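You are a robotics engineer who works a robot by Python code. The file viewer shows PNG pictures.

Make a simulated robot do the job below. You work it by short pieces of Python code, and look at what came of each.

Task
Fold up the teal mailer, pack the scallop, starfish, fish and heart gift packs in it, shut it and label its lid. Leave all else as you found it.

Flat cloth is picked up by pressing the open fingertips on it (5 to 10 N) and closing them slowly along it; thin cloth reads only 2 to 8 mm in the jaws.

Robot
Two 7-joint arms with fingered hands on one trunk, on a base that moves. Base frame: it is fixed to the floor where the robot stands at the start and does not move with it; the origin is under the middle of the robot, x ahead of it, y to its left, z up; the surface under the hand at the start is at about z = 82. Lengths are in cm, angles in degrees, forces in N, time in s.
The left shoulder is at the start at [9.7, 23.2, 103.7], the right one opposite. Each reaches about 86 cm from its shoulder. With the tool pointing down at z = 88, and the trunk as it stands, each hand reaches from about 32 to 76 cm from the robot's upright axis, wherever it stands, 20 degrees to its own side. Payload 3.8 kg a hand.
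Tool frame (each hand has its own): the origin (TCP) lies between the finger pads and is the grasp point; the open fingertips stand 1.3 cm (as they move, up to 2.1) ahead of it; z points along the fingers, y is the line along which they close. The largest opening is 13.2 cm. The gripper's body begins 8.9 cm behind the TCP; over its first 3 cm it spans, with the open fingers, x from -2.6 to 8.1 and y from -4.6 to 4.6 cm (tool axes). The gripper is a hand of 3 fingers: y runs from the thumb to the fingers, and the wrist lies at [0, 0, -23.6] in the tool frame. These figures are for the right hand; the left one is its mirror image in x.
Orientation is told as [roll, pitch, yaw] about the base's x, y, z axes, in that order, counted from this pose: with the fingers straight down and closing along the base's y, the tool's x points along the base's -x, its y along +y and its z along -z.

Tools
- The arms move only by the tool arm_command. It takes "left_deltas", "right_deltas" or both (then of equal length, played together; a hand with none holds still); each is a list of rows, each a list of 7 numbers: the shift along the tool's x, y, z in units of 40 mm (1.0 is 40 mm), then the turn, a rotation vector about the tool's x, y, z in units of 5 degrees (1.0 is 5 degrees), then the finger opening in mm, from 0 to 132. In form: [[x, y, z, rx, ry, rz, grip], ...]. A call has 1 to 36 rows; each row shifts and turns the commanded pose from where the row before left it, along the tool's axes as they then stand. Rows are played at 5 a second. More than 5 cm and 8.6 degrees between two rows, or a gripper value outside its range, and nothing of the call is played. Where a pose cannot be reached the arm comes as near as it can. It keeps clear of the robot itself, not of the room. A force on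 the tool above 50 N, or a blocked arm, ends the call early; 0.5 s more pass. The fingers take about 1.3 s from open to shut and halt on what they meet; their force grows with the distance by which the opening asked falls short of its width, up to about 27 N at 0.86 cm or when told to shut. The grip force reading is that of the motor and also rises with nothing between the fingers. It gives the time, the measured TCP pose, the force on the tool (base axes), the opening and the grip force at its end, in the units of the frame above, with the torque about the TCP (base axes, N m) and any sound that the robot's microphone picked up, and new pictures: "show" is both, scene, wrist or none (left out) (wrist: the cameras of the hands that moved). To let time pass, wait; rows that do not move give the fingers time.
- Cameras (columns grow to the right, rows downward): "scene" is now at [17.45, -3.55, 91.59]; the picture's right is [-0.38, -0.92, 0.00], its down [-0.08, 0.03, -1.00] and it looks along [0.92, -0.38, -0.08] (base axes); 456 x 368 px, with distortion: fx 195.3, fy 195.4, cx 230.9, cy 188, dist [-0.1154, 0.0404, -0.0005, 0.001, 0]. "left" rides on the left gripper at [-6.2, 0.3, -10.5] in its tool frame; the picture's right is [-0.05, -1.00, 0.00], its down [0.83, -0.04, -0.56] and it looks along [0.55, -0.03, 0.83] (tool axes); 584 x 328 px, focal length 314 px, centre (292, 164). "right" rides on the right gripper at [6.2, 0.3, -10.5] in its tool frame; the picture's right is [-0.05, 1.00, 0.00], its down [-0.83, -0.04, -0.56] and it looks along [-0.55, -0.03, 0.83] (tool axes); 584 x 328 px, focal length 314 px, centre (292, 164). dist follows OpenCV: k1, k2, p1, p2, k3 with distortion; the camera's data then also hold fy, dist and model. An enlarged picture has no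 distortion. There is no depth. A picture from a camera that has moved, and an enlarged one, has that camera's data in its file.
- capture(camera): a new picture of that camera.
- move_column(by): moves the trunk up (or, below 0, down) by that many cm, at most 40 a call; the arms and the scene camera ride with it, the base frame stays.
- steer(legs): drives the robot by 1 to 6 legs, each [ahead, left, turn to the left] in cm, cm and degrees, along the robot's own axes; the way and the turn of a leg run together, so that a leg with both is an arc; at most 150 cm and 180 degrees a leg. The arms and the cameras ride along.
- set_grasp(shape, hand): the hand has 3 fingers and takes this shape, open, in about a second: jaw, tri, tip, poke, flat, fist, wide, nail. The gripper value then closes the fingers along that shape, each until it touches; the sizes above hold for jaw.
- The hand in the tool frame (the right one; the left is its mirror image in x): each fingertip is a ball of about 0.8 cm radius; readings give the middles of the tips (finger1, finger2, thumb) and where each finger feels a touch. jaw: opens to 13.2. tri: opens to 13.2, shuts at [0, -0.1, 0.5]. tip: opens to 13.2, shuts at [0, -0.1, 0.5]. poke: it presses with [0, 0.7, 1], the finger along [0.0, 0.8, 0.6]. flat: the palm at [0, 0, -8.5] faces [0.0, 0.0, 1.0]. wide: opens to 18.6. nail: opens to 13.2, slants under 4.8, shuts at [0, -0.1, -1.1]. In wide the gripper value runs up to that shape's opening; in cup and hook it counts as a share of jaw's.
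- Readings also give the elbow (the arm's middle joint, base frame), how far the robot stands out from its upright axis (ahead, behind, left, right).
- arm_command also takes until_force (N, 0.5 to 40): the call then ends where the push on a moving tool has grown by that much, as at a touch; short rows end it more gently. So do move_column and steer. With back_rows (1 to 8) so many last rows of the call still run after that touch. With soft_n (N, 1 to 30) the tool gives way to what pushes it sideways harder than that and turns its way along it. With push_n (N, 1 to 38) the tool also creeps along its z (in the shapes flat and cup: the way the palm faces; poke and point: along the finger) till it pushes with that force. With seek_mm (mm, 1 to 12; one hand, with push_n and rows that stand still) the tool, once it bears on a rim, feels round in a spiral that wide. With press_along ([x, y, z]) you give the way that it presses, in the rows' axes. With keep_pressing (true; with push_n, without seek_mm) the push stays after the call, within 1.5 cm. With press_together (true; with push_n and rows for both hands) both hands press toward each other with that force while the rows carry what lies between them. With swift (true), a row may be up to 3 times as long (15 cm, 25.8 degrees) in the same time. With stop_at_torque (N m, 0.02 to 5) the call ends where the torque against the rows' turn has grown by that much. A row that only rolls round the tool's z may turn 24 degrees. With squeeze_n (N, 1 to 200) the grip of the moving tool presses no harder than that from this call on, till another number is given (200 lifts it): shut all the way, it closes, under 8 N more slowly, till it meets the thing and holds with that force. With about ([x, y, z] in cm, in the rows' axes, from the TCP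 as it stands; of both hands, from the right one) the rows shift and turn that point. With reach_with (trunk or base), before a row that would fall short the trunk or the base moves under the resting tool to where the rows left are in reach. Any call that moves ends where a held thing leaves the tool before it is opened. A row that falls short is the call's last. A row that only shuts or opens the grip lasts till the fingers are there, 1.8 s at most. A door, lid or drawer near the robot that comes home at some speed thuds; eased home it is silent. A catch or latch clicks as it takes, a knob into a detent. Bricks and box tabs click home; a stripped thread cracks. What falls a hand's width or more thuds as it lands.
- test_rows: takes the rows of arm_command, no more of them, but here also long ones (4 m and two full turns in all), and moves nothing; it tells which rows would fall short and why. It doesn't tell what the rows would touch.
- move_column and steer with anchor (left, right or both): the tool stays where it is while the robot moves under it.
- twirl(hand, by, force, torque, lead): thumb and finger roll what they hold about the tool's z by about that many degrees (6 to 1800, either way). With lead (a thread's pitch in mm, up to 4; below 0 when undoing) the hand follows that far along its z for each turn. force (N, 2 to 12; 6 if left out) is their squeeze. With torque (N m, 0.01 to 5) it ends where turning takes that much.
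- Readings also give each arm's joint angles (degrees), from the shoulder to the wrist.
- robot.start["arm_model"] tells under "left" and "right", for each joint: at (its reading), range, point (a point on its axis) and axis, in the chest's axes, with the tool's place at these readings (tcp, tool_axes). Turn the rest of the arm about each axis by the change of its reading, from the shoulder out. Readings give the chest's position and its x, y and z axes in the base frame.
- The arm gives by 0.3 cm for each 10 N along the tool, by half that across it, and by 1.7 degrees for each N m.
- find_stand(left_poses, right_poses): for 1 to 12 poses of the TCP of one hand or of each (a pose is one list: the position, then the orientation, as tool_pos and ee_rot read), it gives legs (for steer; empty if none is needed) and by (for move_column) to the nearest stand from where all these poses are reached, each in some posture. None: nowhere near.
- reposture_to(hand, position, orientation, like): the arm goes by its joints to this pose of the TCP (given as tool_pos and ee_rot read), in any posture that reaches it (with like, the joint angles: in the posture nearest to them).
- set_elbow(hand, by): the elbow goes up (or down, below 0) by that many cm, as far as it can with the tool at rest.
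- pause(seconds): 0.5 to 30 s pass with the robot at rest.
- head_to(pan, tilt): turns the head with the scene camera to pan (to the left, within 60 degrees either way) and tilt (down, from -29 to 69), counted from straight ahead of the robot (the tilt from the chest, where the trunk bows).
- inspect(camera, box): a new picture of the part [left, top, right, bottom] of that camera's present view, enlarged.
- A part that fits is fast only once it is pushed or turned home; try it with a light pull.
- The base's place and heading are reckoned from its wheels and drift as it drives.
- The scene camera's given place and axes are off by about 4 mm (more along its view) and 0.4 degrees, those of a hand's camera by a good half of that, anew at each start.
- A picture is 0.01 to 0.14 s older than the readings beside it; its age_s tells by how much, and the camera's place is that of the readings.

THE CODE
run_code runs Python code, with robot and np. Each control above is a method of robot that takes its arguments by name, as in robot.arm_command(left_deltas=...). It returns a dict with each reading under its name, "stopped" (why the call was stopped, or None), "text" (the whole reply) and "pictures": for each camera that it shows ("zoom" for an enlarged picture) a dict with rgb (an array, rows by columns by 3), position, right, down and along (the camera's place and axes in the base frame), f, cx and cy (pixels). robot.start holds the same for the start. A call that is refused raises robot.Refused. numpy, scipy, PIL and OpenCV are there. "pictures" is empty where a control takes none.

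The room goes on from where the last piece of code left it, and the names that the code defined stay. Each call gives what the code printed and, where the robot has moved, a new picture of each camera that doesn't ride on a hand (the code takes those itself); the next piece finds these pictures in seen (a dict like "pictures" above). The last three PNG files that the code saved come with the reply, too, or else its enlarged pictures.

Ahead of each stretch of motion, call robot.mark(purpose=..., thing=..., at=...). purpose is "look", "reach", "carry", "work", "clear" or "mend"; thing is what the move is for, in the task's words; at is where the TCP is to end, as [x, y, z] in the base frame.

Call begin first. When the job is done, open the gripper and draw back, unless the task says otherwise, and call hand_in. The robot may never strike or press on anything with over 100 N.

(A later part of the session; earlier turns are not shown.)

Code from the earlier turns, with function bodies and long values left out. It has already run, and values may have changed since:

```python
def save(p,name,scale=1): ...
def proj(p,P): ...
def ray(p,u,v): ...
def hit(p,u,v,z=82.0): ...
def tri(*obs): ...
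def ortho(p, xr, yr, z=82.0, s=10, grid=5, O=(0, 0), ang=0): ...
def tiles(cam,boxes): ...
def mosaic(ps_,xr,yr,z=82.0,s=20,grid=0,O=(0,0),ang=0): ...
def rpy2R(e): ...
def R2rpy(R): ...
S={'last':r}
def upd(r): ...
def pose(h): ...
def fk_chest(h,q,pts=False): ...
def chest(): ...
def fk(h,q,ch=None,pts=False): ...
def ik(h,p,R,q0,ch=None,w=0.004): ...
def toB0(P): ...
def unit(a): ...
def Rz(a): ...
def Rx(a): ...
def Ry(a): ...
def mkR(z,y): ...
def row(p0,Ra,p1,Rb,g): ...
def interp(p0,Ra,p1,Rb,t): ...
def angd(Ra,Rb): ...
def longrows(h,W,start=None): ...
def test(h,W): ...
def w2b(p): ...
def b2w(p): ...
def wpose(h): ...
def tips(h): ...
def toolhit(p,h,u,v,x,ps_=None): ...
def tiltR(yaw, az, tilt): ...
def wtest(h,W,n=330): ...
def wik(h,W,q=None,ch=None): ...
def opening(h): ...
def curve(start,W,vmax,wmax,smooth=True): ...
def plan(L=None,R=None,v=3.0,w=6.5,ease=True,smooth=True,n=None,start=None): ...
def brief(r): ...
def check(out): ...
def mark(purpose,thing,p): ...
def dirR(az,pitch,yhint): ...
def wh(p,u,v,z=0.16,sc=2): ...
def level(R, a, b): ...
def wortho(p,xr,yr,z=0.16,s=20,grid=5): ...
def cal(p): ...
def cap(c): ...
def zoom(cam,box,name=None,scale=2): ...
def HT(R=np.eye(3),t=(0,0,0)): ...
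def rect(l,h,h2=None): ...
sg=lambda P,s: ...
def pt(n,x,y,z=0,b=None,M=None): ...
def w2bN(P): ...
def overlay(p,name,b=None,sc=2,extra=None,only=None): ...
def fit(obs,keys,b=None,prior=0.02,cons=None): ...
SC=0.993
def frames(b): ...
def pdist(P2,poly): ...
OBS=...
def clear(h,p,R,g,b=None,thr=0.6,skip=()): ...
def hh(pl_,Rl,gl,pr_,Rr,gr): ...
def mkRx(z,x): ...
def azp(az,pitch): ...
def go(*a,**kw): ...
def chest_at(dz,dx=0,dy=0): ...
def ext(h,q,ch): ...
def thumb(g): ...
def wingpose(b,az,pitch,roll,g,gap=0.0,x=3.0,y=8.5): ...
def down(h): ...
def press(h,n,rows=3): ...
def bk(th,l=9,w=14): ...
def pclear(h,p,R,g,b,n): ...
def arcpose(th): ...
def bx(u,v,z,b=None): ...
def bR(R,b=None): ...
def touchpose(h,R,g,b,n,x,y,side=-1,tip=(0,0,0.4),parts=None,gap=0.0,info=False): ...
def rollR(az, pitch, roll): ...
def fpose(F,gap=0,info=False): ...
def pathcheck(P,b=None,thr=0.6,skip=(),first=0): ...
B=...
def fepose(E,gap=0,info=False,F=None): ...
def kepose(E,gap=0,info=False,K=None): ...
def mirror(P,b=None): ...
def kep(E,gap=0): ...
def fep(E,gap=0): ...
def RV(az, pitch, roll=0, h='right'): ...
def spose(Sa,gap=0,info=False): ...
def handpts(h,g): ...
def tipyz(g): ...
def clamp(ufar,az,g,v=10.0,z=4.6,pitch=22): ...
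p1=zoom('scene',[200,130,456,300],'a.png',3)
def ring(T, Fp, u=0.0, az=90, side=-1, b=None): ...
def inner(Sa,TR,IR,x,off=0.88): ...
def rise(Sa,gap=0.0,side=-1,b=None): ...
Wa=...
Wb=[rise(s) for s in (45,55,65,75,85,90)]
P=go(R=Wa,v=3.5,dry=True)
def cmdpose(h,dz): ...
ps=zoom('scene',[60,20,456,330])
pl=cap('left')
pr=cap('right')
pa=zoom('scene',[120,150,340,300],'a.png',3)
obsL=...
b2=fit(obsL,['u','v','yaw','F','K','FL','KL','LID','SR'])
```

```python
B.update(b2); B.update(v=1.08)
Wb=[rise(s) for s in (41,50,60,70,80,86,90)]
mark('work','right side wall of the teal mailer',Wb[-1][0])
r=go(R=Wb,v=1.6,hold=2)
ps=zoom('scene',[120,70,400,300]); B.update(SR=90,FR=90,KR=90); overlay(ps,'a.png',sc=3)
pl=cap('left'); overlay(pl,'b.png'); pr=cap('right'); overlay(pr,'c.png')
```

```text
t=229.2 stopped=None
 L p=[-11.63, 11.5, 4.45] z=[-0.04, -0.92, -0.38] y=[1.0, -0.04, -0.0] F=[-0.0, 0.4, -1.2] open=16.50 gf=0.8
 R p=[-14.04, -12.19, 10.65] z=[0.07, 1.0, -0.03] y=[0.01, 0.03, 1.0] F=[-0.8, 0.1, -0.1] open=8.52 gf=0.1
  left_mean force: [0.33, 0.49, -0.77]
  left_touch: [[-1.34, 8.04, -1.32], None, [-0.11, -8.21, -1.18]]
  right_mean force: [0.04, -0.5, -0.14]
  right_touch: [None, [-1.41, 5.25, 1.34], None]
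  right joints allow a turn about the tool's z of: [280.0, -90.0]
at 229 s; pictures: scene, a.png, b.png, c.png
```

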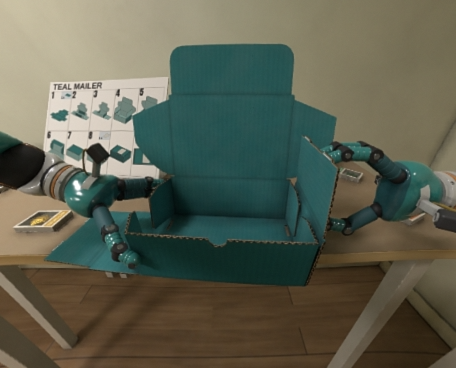

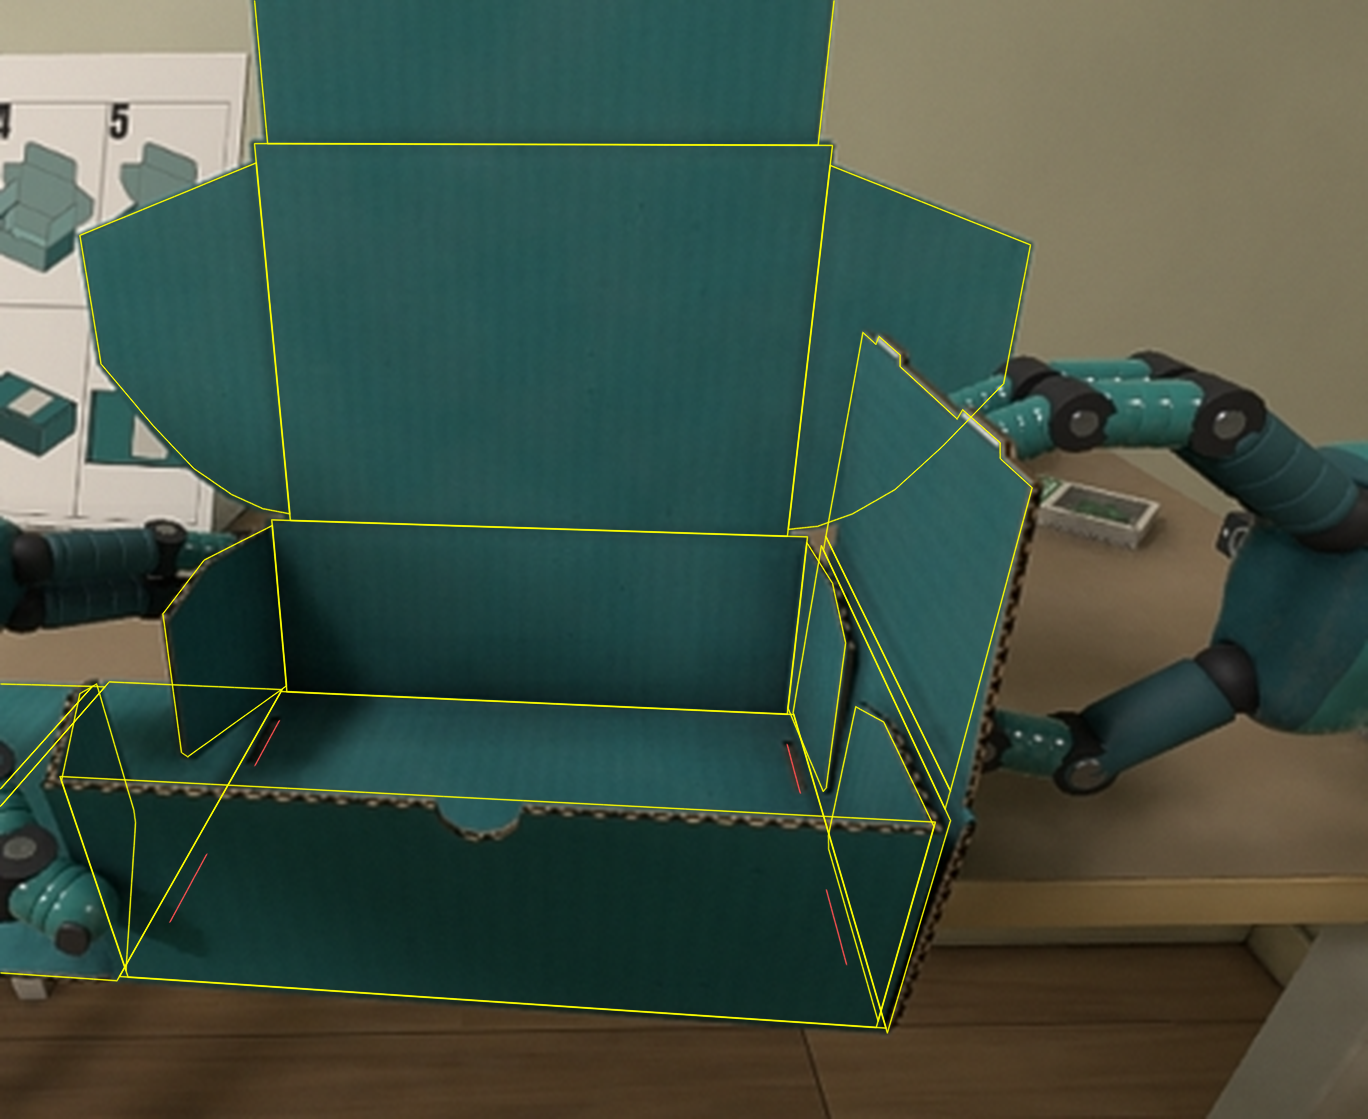

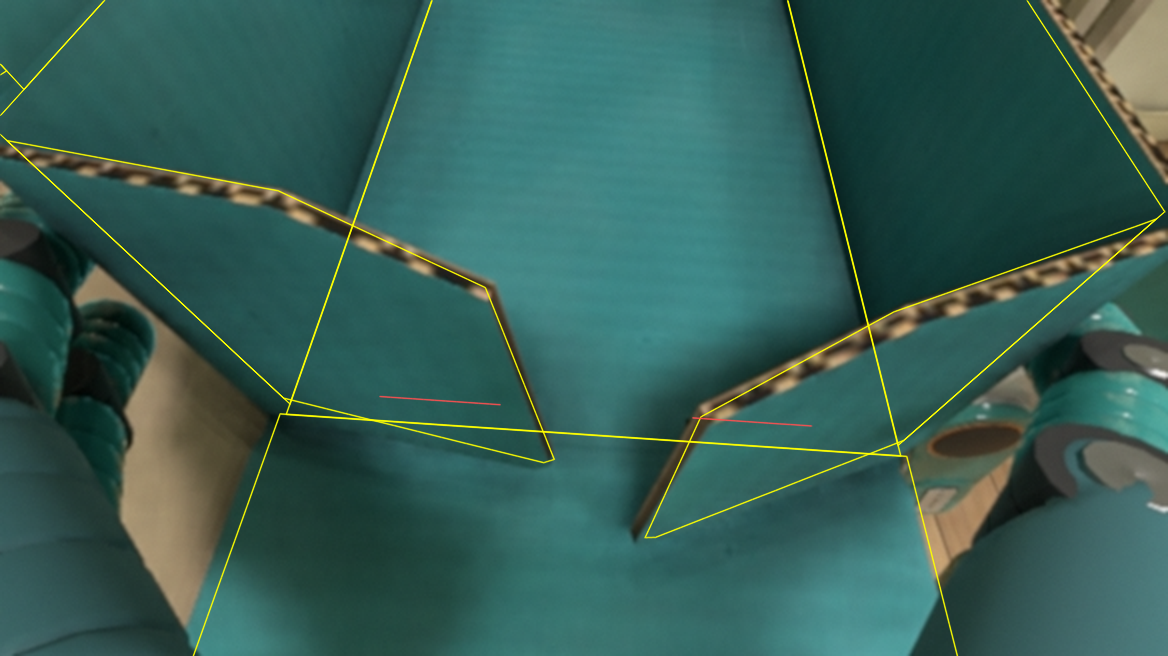

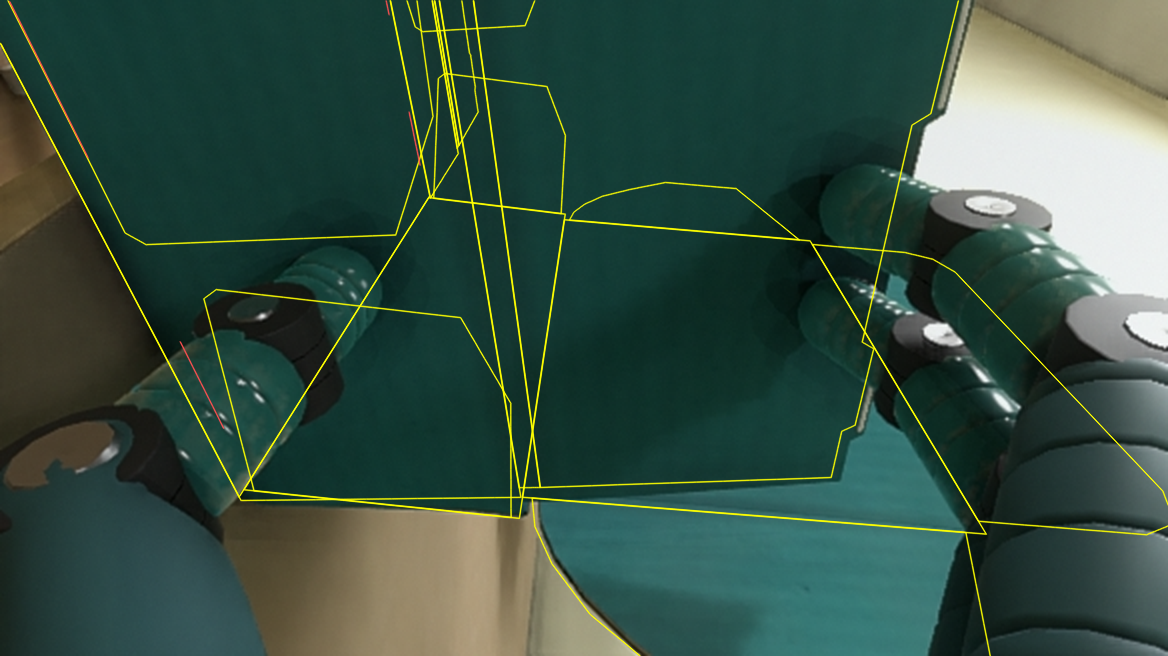

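```python
def wrap(ph,side=-1,b=None,ds=0.0,TRm=100):
    k=[0,15,30,45,60,90,120,150,170,180]
    xi=np.interp(ph,k,[6.5,6.25,6.0,5.75,5.55,5.3,5.1,4.9,4.75,4.7]); zt=np.interp(ph,k,[5.5,5.3,5.1,4.9,4.75,4.5,4.2,3.9,3.7,3.6])
    TR=min(ph,np.interp(ph,[150,180],[TRm,90])); Fp=inner(90,TR,ph-TR,xi)+[ds,0]
    return ring((-0.9-np.interp(ph,[0,45],[0.35,0])+ds,zt),Fp,side=side,b=b),dict(TR=TR,IR=ph-TR)
for ph in (0,30,60,90,120,150,170,180):
    P,d=wrap(ph); print(ph,np.round(P[0],1),np.round(P[1][:,2],2),round(P[2],1),clear('right',*P,dict(B,K=87,**d),0.7,skip=('FR','KR')))
Wc=[wrap(ph)[0] for ph in (8,20,35,50,65)]
wik('right',[wrap(ph)[0] for ph in (30,60,90,120,150,180)])
pL,RL=wpose('left')
mark('work','inner wall of the right side of the teal mailer',Wc[-1][0])
out,P=plan(L=None,R=Wc,v=0.7,w=3.5)
N=len(out['right_deltas']); print(N)
gl=[16.15]*N
r=upd(robot.arm_command(left_deltas=[[0,0,0,0,0,0,g*10] for g in [16.15]+gl+[16.15]],right_deltas=[[0,0,0,0,0,0,S['g']['right']*10]]+out['right_deltas']+[[0,0,0,0,0,0,out['right_deltas'][-1][6]]]))
S['g']['left']=16.15; S['g']['right']=Wc[-1][2]; brief(r)
ps=zoom('scene',[120,70,400,300]); B.update(TR=65,IR=0,K=86); overlay(ps,'a.png',sc=3)
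pl=cap('left'); overlay(pl,'b.png'); pr=cap('right'); overlay(pr,'c.png')
```

```text
0 [-13.9 -12.   10.6] [ 0.07  1.   -0.04] 8.1 SR:thT- 0.4 IR:f1T- 0.0
30 [-13.8 -10.1  10.1] [ 0.07  0.93 -0.36] 8.2 SR:thT- 0.1 IR:f1T- 0.0
60 [-13.7  -8.8   8.9] [ 0.06  0.78 -0.62] 7.6 SR:thT- 0.0 IR:f1T- 0.0
90 [-13.7  -8.2   7.4] [ 0.04  0.56 -0.83] 6.5 SR:thT- 0.0 IR:f1T- 0.0
120 [-13.7  -8.4   5.9] [ 0.02  0.32 -0.95] 5.0 SR:thT- 0.0 IR:f2T- 0.0
150 [-13.7  -9.1   4.8] [ 0.01  0.1  -1.  ] 3.0 SR:thT- 0.0 IR:f1T- 0.0
170 [-13.8  -9.8   4.4] [ 0.  0. -1.] 1.5 SR:thT- 0.0 IR:f2T- 0.0
180 [-13.8 -10.2   4.2] [-0.   -0.01 -1.  ] 0.7 LID:cam- -0.7 WR:cam- -1.5 SR:f2T- 0.0 IR:thT- 0.0
   [-13.8 -10.1  10.1] [ 34.  53. -29. 100. 119. -55. -70.] 0.0 0.0 elbow [-41. -47.  18.]
   [-13.7  -8.8   8.9] [ 44.  56. -37. 106. 101. -57. -49.] 0.0 0.0 elbow [-37. -47.  22.]
   [-13.7  -8.2   7.4] [ 55.  54. -46. 108.  87. -67. -32.] 0.0 0.0 elbow [-33. -45.  24.]
   [-13.7  -8.4   5.9] [ 65.  50. -56. 106.  80. -77. -22.] 0.0 0.0 elbow [-30. -42.  27.]
   [-13.7  -9.1   4.8] [ 75.  46. -66. 103.  79. -84. -16.] 0.0 0.0 elbow [-27. -38.  29.]
   [-13.8 -10.2   4.2] [ 118.   40. -124.  112.   90.  -43. -172.] 2.5 7.9 elbow [-25. -29.  48.]
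13
t=232.6 stopped=None
 L p=[-11.62, 11.53, 4.47] z=[-0.04, -0.92, -0.38] y=[1.0, -0.04, -0.0] F=[0.4, 1.5, -0.1] open=15.51 gf=0.1
 R p=[-13.66, -8.67, 8.72] z=[0.06, 0.75, -0.66] y=[0.05, 0.65, 0.75] F=[0.6, -1.0, 1.2] open=7.46 gf=0.0
  left_touch: [[-1.2, 7.48, -1.45], None, [0.0, -7.62, -1.38]]
  right_touch: [[1.11, 4.67, 1.4], [-1.22, 4.67, 1.41], None]
  left joints allow a turn about the tool's z of: [360.0, -50.0]
  right joints allow a turn about the tool's z of: [260.0, -120.0]
at 233 s; pictures: scene, a.png, b.png, c.png
```

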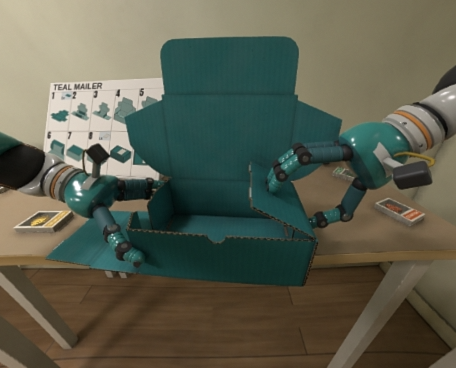

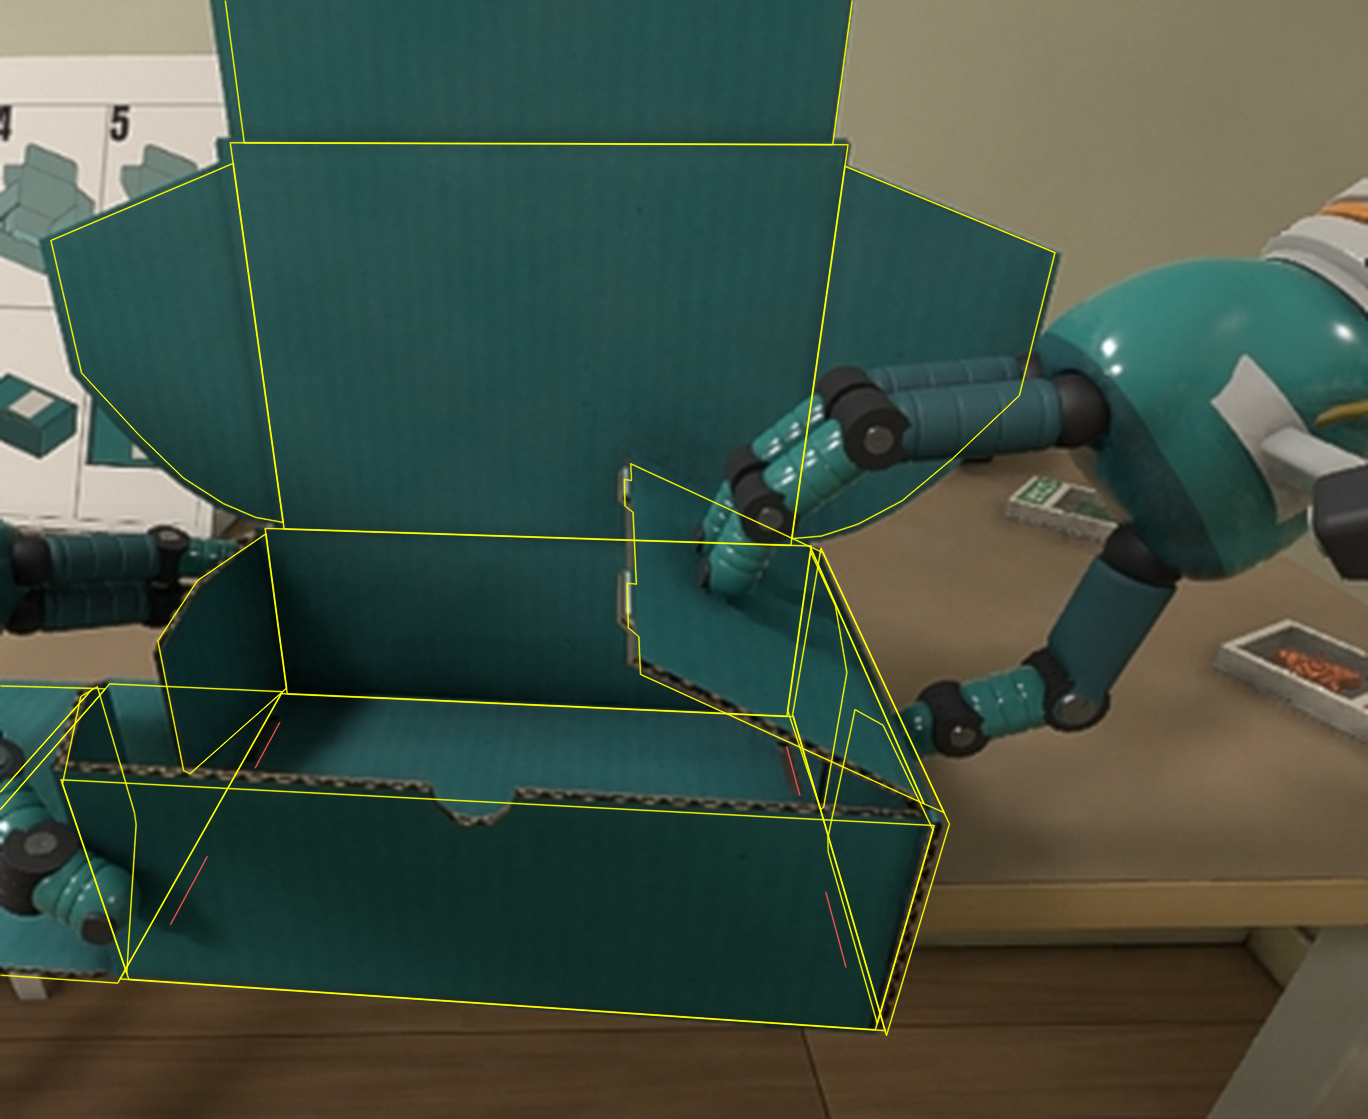

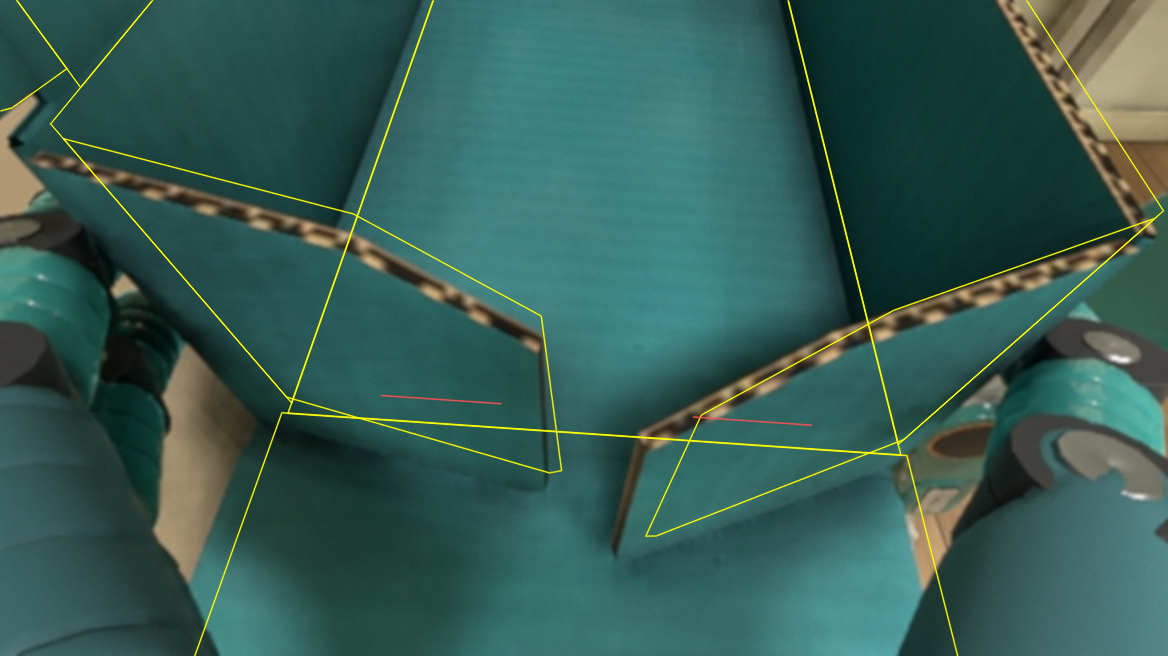

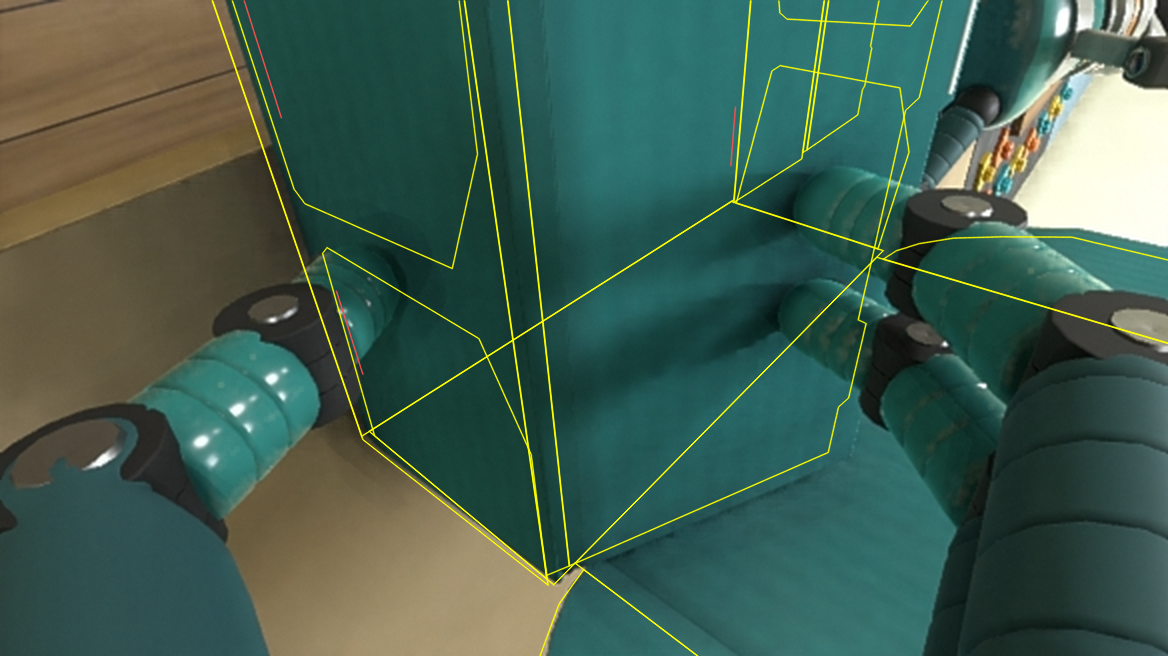

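```python
def RV(az,pitch,roll=0,h='right'):
    a,b=np.radians(az),np.radians(pitch)
    return mkR(azp(az,pitch),(np.cos(a)*np.sin(b),np.sin(a)*np.sin(b),np.cos(b)))@Rz(roll)
pa=zoom('scene',[270,205,335,260],'a.png',2.5)
pb=zoom('scene',[220,145,335,240],'b.png',2.5)
obsL=[(pl,2,[('KL',4.5,-7.72,350,235),('KL',7,-6.4,543,342),('KL',7,-0.65,547,478),('KL',0,-7.95,36,158),('FL',4.5,7.72,835,333),('FL',7,6.4,642,434),('FL',7,0.65,615,550),('F',8.1,-11.5,1150,232),('K',8.2,11.5,14,142)])]
b2=fit(obsL,['u','v','yaw','F','K','FL','KL'])
overlay(pl,'c.png',b2)
```

```text
{'u': -12.53, 'v': 1.53, 'yaw': -4.46, 'F': 91.44, 'K': 88.88, 'FL': 68.04, 'KL': 78.97} res [0.03 0.13 0.06 0.05 0.03 0.05 0.05 0.18 0.12]
at 233 s; pictures: a.png, b.png, c.png
```

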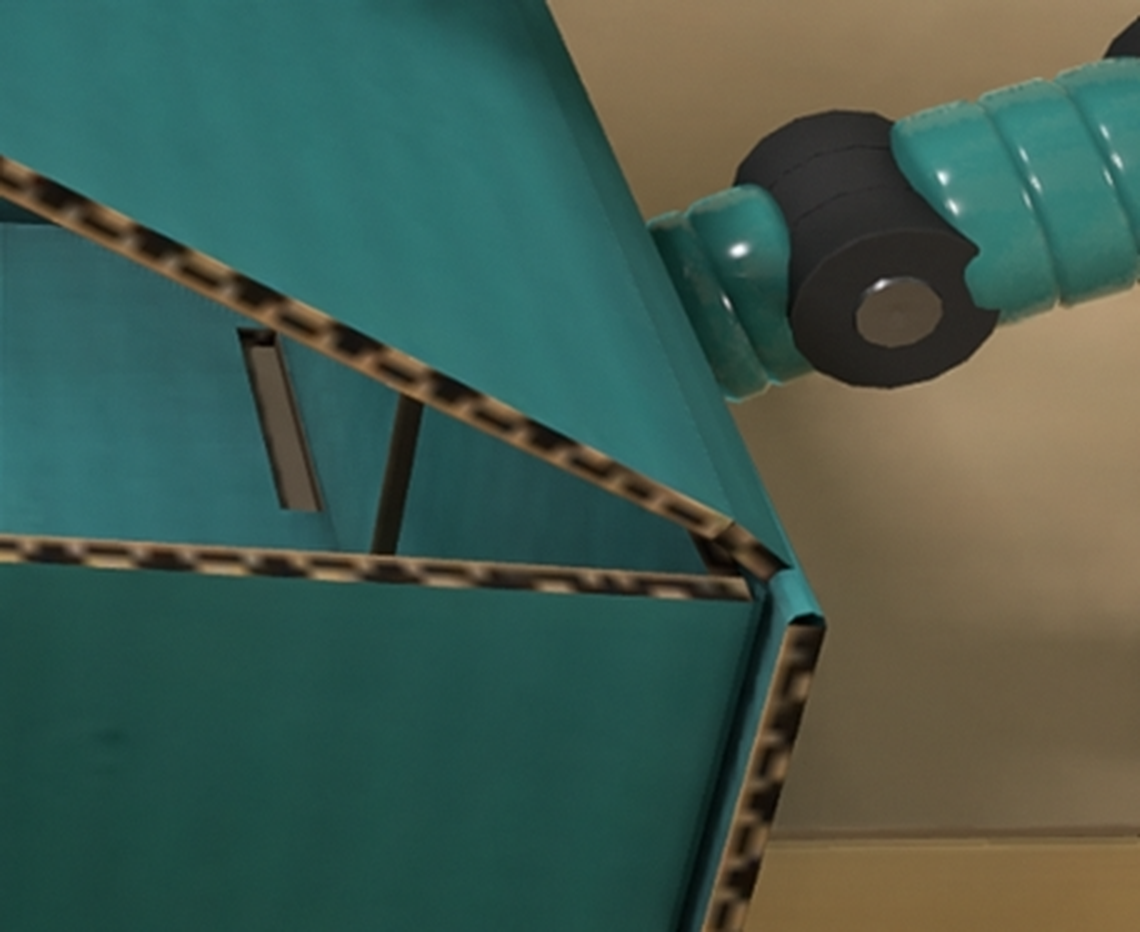

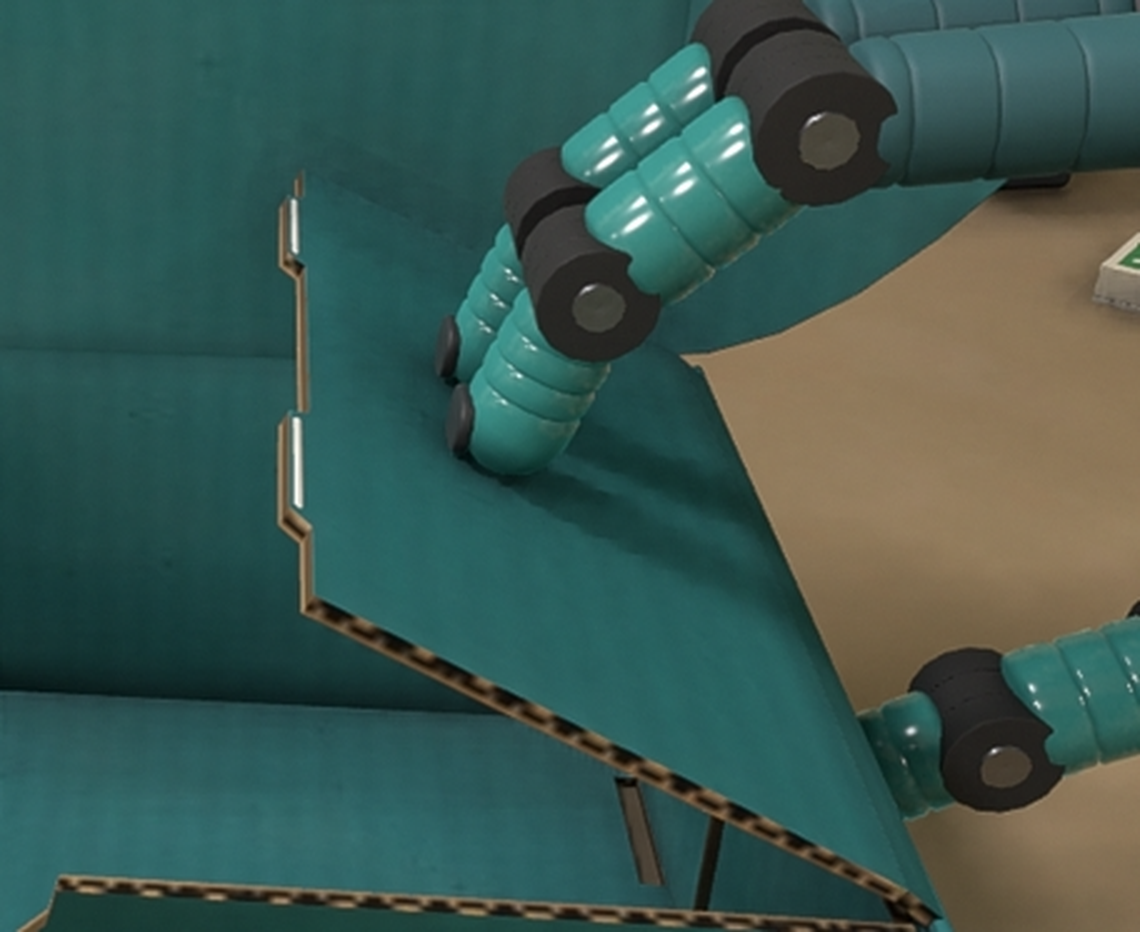

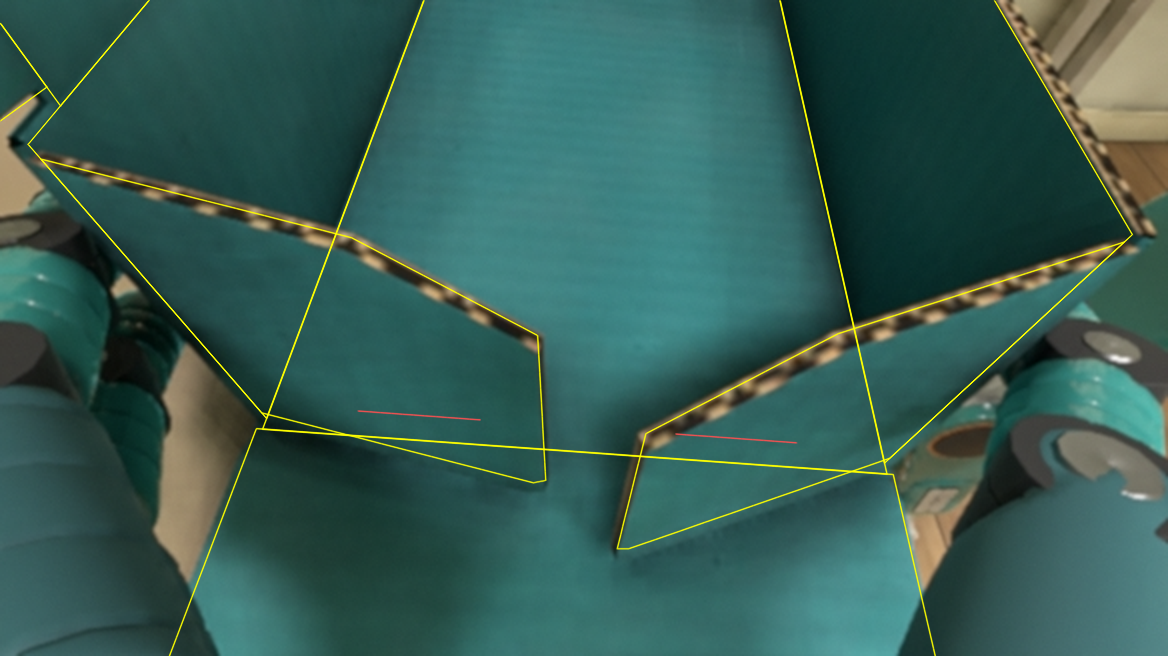

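```python
B.update(b2); B.update(u=-12.7,v=1.27,yaw=-4.3)
Wd=[wrap(ph,TRm=80)[0] for ph in (75,90,105,120,135,150)]
mark('work','inner wall of the right side of the teal mailer',Wd[-1][0])
r=go(R=Wd,v=0.8,w=4,hold=2)
ps=zoom('scene',[180,150,360,300]); B.update(TR=80,IR=70); overlay(ps,'a.png',sc=2.5)
pa=zoom('scene',[260,200,335,262],'b.png',2.5); pr=cap('right'); overlay(pr,'c.png')
```

```text
t=235.6 stopped=stopped in row 13 (right hand): the held thing left the tool; the commanded pose is now the measured one
 L p=[-11.64, 11.47, 4.49] z=[-0.04, -0.92, -0.38] y=[1.0, -0.04, -0.0] F=[0.5, 0.8, 0.4] open=15.51 gf=0.3
 R p=[-13.33, -8.84, 4.98] z=[0.01, 0.16, -0.99] y=[0.08, 0.98, 0.16] F=[0.0, -1.2, 0.3] open=3.40 gf=8.0
  left_touch: [[-1.2, 7.51, -1.39], None, [-0.1, -7.62, -1.46]]
  right_touch: [[1.19, 1.96, 0.66], [-1.09, 1.88, 0.78], [0.02, -1.63, 0.41]]
  right joints allow a turn about the tool's z of: [190.0, -150.0]
  stopped in row 13 (right hand): the held thing left the tool; the commanded pose is now the measured one
Traceback (most recent call last):
  File "code86", line 4, in <module>
    r=go(R=Wd,v=0.8,w=4,hold=2)
  File "code33", line 4, in go
    if not kw.get('dry') and r['stopped'] and not ok and 'until_force' not in kw: raise RuntimeError('stopped: '+str(r['stopped']))
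                                                                                  ^^^^^^^^^^^^^^^^^^^^^^^^^^^^^^^^^^^^^^^^^^^^^^^^^
RuntimeError: stopped: stopped in row 13 (right hand): the held thing left the tool; the commanded pose is now the measured one
at 236 s; pictures: scene
```

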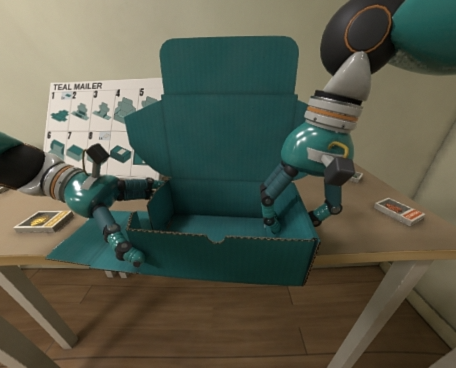

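```python
ps=zoom('scene',[180,150,360,300]); B.update(TR=80,IR=65); overlay(ps,'a.png',sc=2.5)
pa=zoom('scene',[260,195,340,262],'b.png',2.5); pr=cap('right'); save(pr,'c.png',2)
print(S['g'],tips('right'),S['last']['right_fingertips'])
```

```text
{'left': 16.15, 'right': 3.029618186425396} [[-14.29921099  -6.23454295   4.93776993]
 [-11.94455959  -6.39471639   4.87023255]
 [-13.53582662 -11.04254859   4.34134216]] [[1.17, 2.48, 0.44], [-1.19, 2.49, 0.51], [0.04, -2.29, 0.28]]
at 237 s; pictures: a.png, b.png, c.png
```

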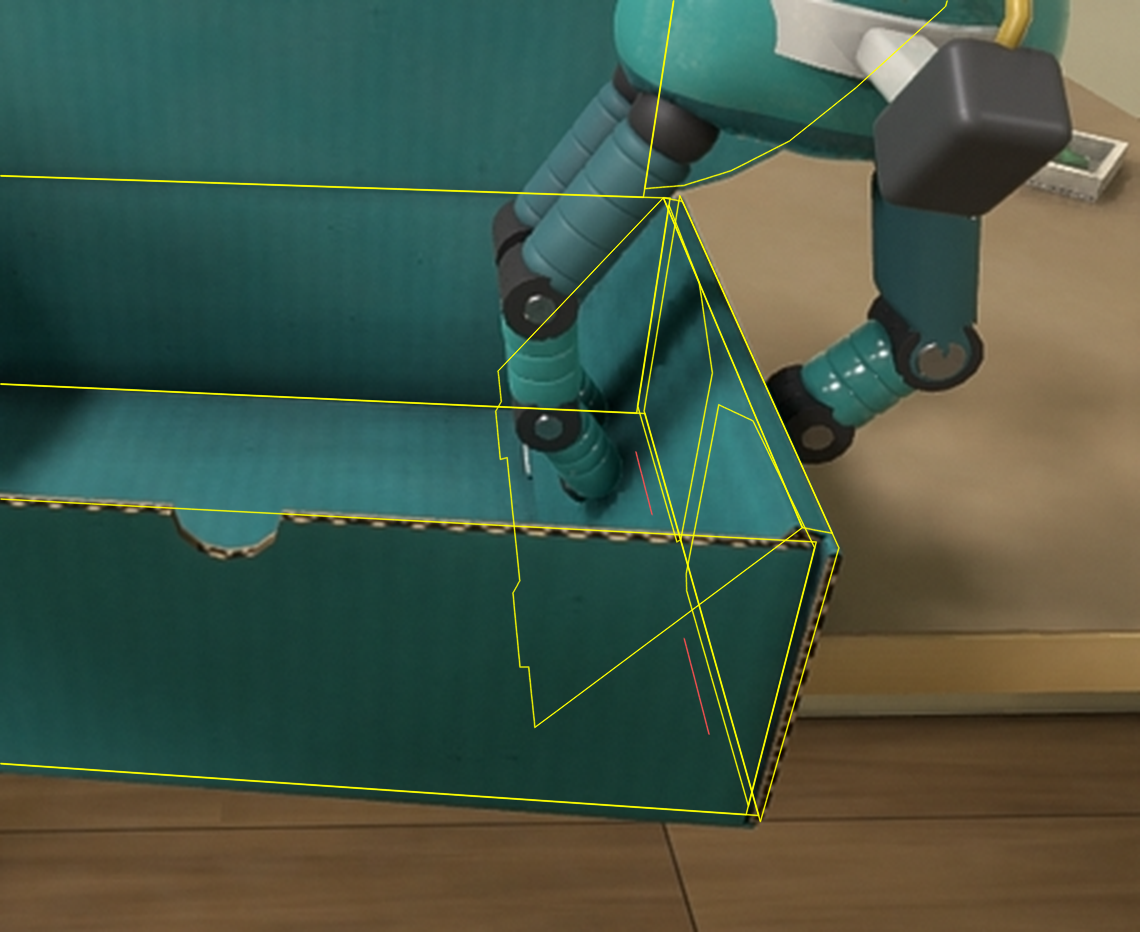

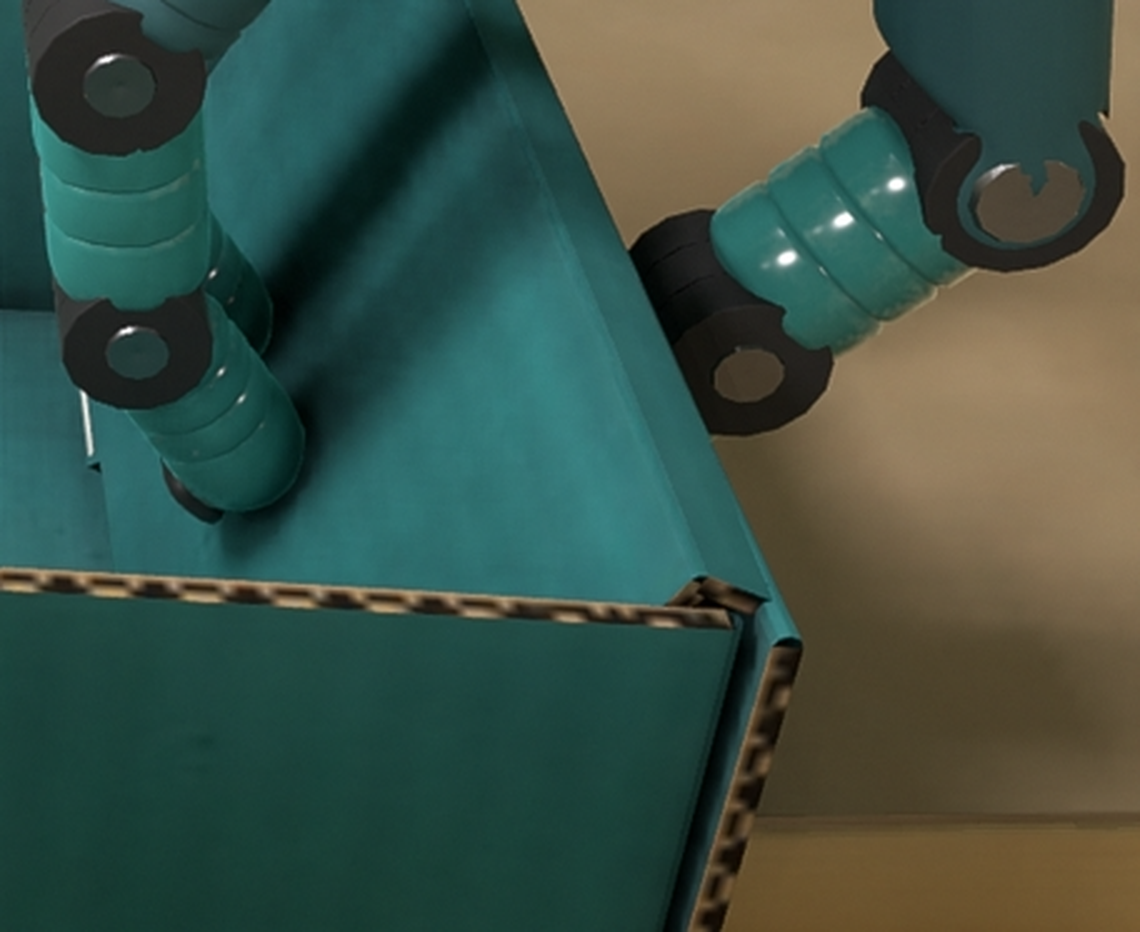

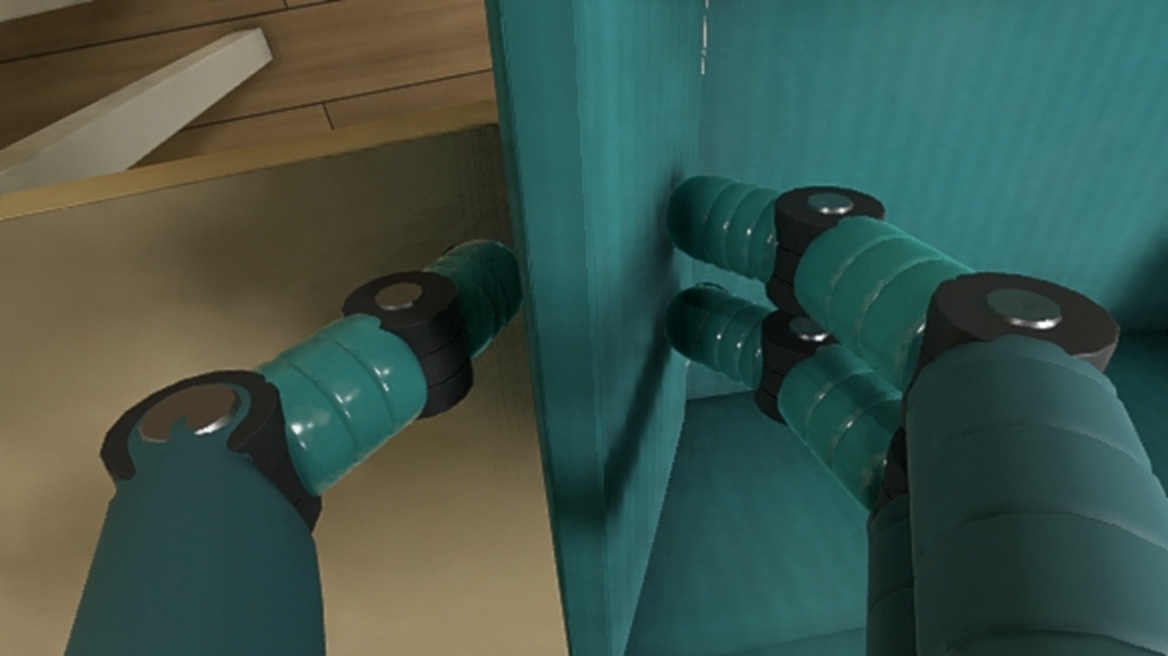

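```python
We=[wrap(ph,TRm=80)[0] for ph in (158,168)]
Pf=ring((-0.88,3.3),(1.48,3.3)); We+=[Pf,(Pf[0]-[0,0,0.15],Pf[1],0.0)]
for P in We: print(np.round(P[0],2),np.round(P[1][:,2],2),round(P[2],2))
mark('work','inner wall of the right side of the teal mailer',We[-1][0])
r=go(R=We,v=0.45,w=3,hold=3,may_stop=True)
print(r['text'][-600:])
pa=zoom('scene',[260,195,340,290],'b.png',2.5); pr=cap('right'); save(pr,'c.png',2)
```

```text
[-13.48  -9.16   4.65] [ 0.01  0.09 -1.  ] 2.42
[-13.51  -9.51   4.43] [ 0.    0.04 -1.  ] 1.64
[-13.54  -9.97   3.95] [ 0.  0. -1.] 0.66
[-13.54  -9.97   3.8 ] [ 0.  0. -1.] 0.0
t=238.9 stopped=None
 L p=[-11.52, 11.57, 4.27] z=[-0.04, -0.92, -0.38] y=[1.0, -0.05, -0.0] F=[0.5, -0.3, 2.1] open=15.52 gf=0.6
 R p=[-13.59, -9.83, 4.15] z=[-0.0, 0.01, -1.0] y=[0.07, 1.0, 0.01] F=[-0.9, 2.5, 10.7] open=1.66 gf=26.7
  left_mean force: [0.39, -0.55, 0.16]
  left_touch: [[-1.22, 7.56, -1.48], None, [0.01, -7.58, -1.61]]
  right_mean force: [-0.51, 1.72, 9.88]
  right_touch: [[1.15, 0.61, 0.33], [-1.03, 0.62, 0.25], [-0.03, -0.27, 0.07]]
  right joints allow a turn about the tool's z of: [200.0, -160.0]
gertips: [[1.15, 1.23, 0.29], [-1.19, 1.23, 0.14], [0.0, -0.98, 0.04]]
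right_touch: [[1.15, 0.61, 0.33], [-1.03, 0.62, 0.25], [-0.03, -0.27, 0.07]]
right_joint angles: [77.8, 44.8, -70.7, 100.6, 78.8, -85.4, -14.5]
right_elbow: [8.72, -42.66, 112.33]
right joints allow a turn about the tool's z of: [200.0, -160.0]
trunk travel left (down, up): [-47.4, 0.8]
robot x, y, heading: [-11.39, 1.92, -16.2]
stands out: [55.5, 28.0, 50.4, 43.3]
chest position: [-12.66, 2.38, 117.88]
chest axes: [[0.9476, -0.2772, -0.1591], [0.2807, 0.9598, -0.0002], [0.1528, -0.0445, 0.9873]]
head pan, tilt: [0.0, 27.9]
at 239 s; pictures: scene, b.png, c.png
```

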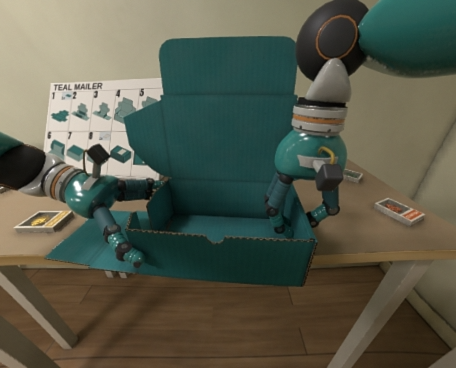

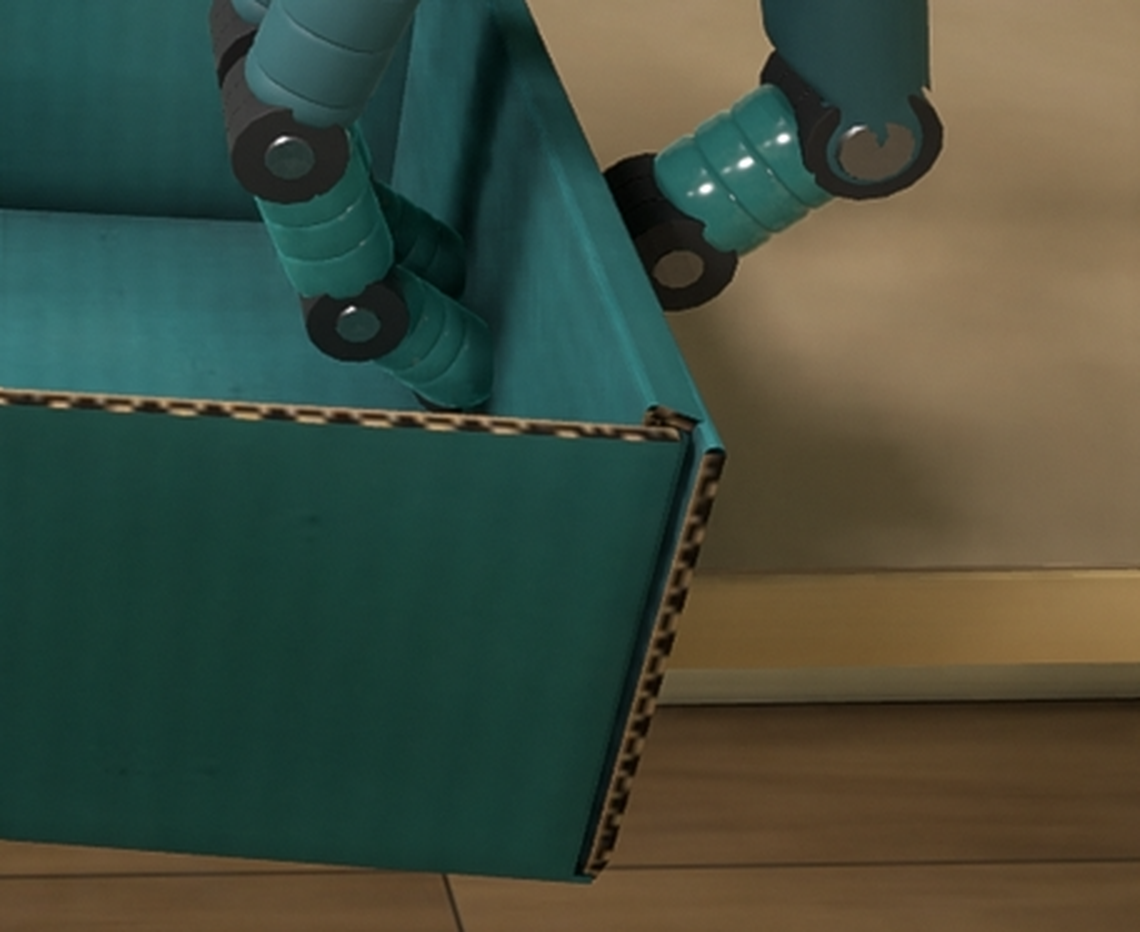

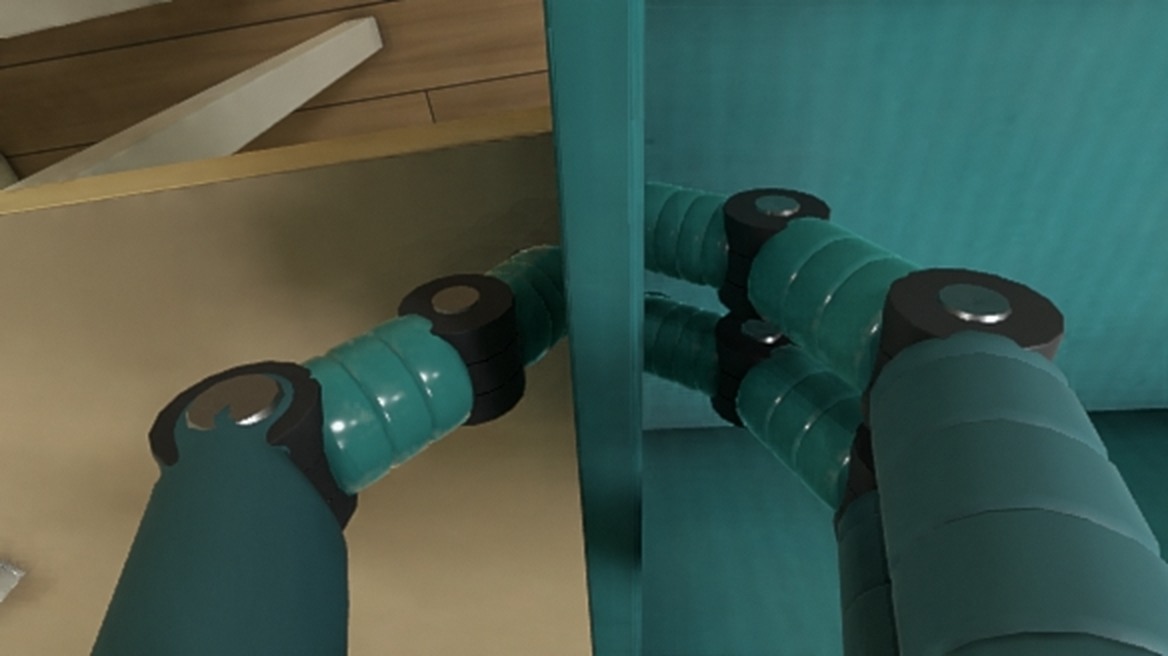

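```python
print(r['text'][:900]); print([k for k in r.keys()])
pa=zoom('scene',[262,200,312,241],'a.png',2.5)
pl=cap('left'); save(pl,'b.png',2)
```

```text
time: 238.9
left_tool_pos: [36.04, -0.01, 86.27]
left_ee_rot: [-0.7, -67.8, -108.3]
left_ft_force: [0.4, -0.4, 2.1]
left_mean force: [0.39, -0.55, 0.16]
left_wrist_torque: [0.03, -0.01, -0.01]
left_opening: 15.52
left_finger_force: 0.6
left_shape: wide
left_fingertips: [[-1.19, 8.48, -0.08], [1.2, 8.49, -0.08], [-0.03, -8.69, -0.29]]
left_touch: [[-1.22, 7.56, -1.48], -, [0.01, -7.58, -1.61]]
left_joint angles: [87.0, 57.4, -119.8, 81.8, 23.2, 51.8, 133.7]
left_elbow: [28.85, 34.52, 117.63]
right_tool_pos: [28.05, -19.97, 86.15]
right_ee_rot: [0.7, 0.1, -20.6]
right_ft_force: [-0.2, 2.7, 10.7]
right_mean force: [-0.51, 1.72, 9.88]
right_wrist_torque: [0.11, 0.0, -0.03]
right_opening: 1.66
right_finger_force: 26.7
right_shape: jaw
right_fingertips: [[1.15, 1.23, 0.29], [-1.19, 1.23, 0.14], [0.0, -0.98, 0.04]]
right_touch: [[1.15, 0.61, 0.33], [-1.03, 0.62, 0.25], [-0.03, -0.27, 0.07]]
rig
['stopped', 'text', 'time', 'left_tool_pos', 'left_ee_rot', 'left_ft_force', 'left_mean force', 'left_wrist_torque', 'left_opening', 'left_finger_force', 'left_shape', 'left_fingertips', 'left_touch', 'left_joint angles', 'left_elbow', 'right_tool_pos', 'right_ee_rot', 'right_ft_force', 'right_mean force', 'right_wrist_torque', 'right_opening', 'right_finger_force', 'right_shape', 'right_fingertips', 'right_touch', 'right_joint angles', 'right_elbow', "right joints allow a turn about the tool's z of", 'trunk travel left (down, up)', 'robot x, y, heading', 'stands out', 'chest position', 'chest axes', 'head pan, tilt', 'pictures']
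at 239 s; pictures: a.png, b.png
```

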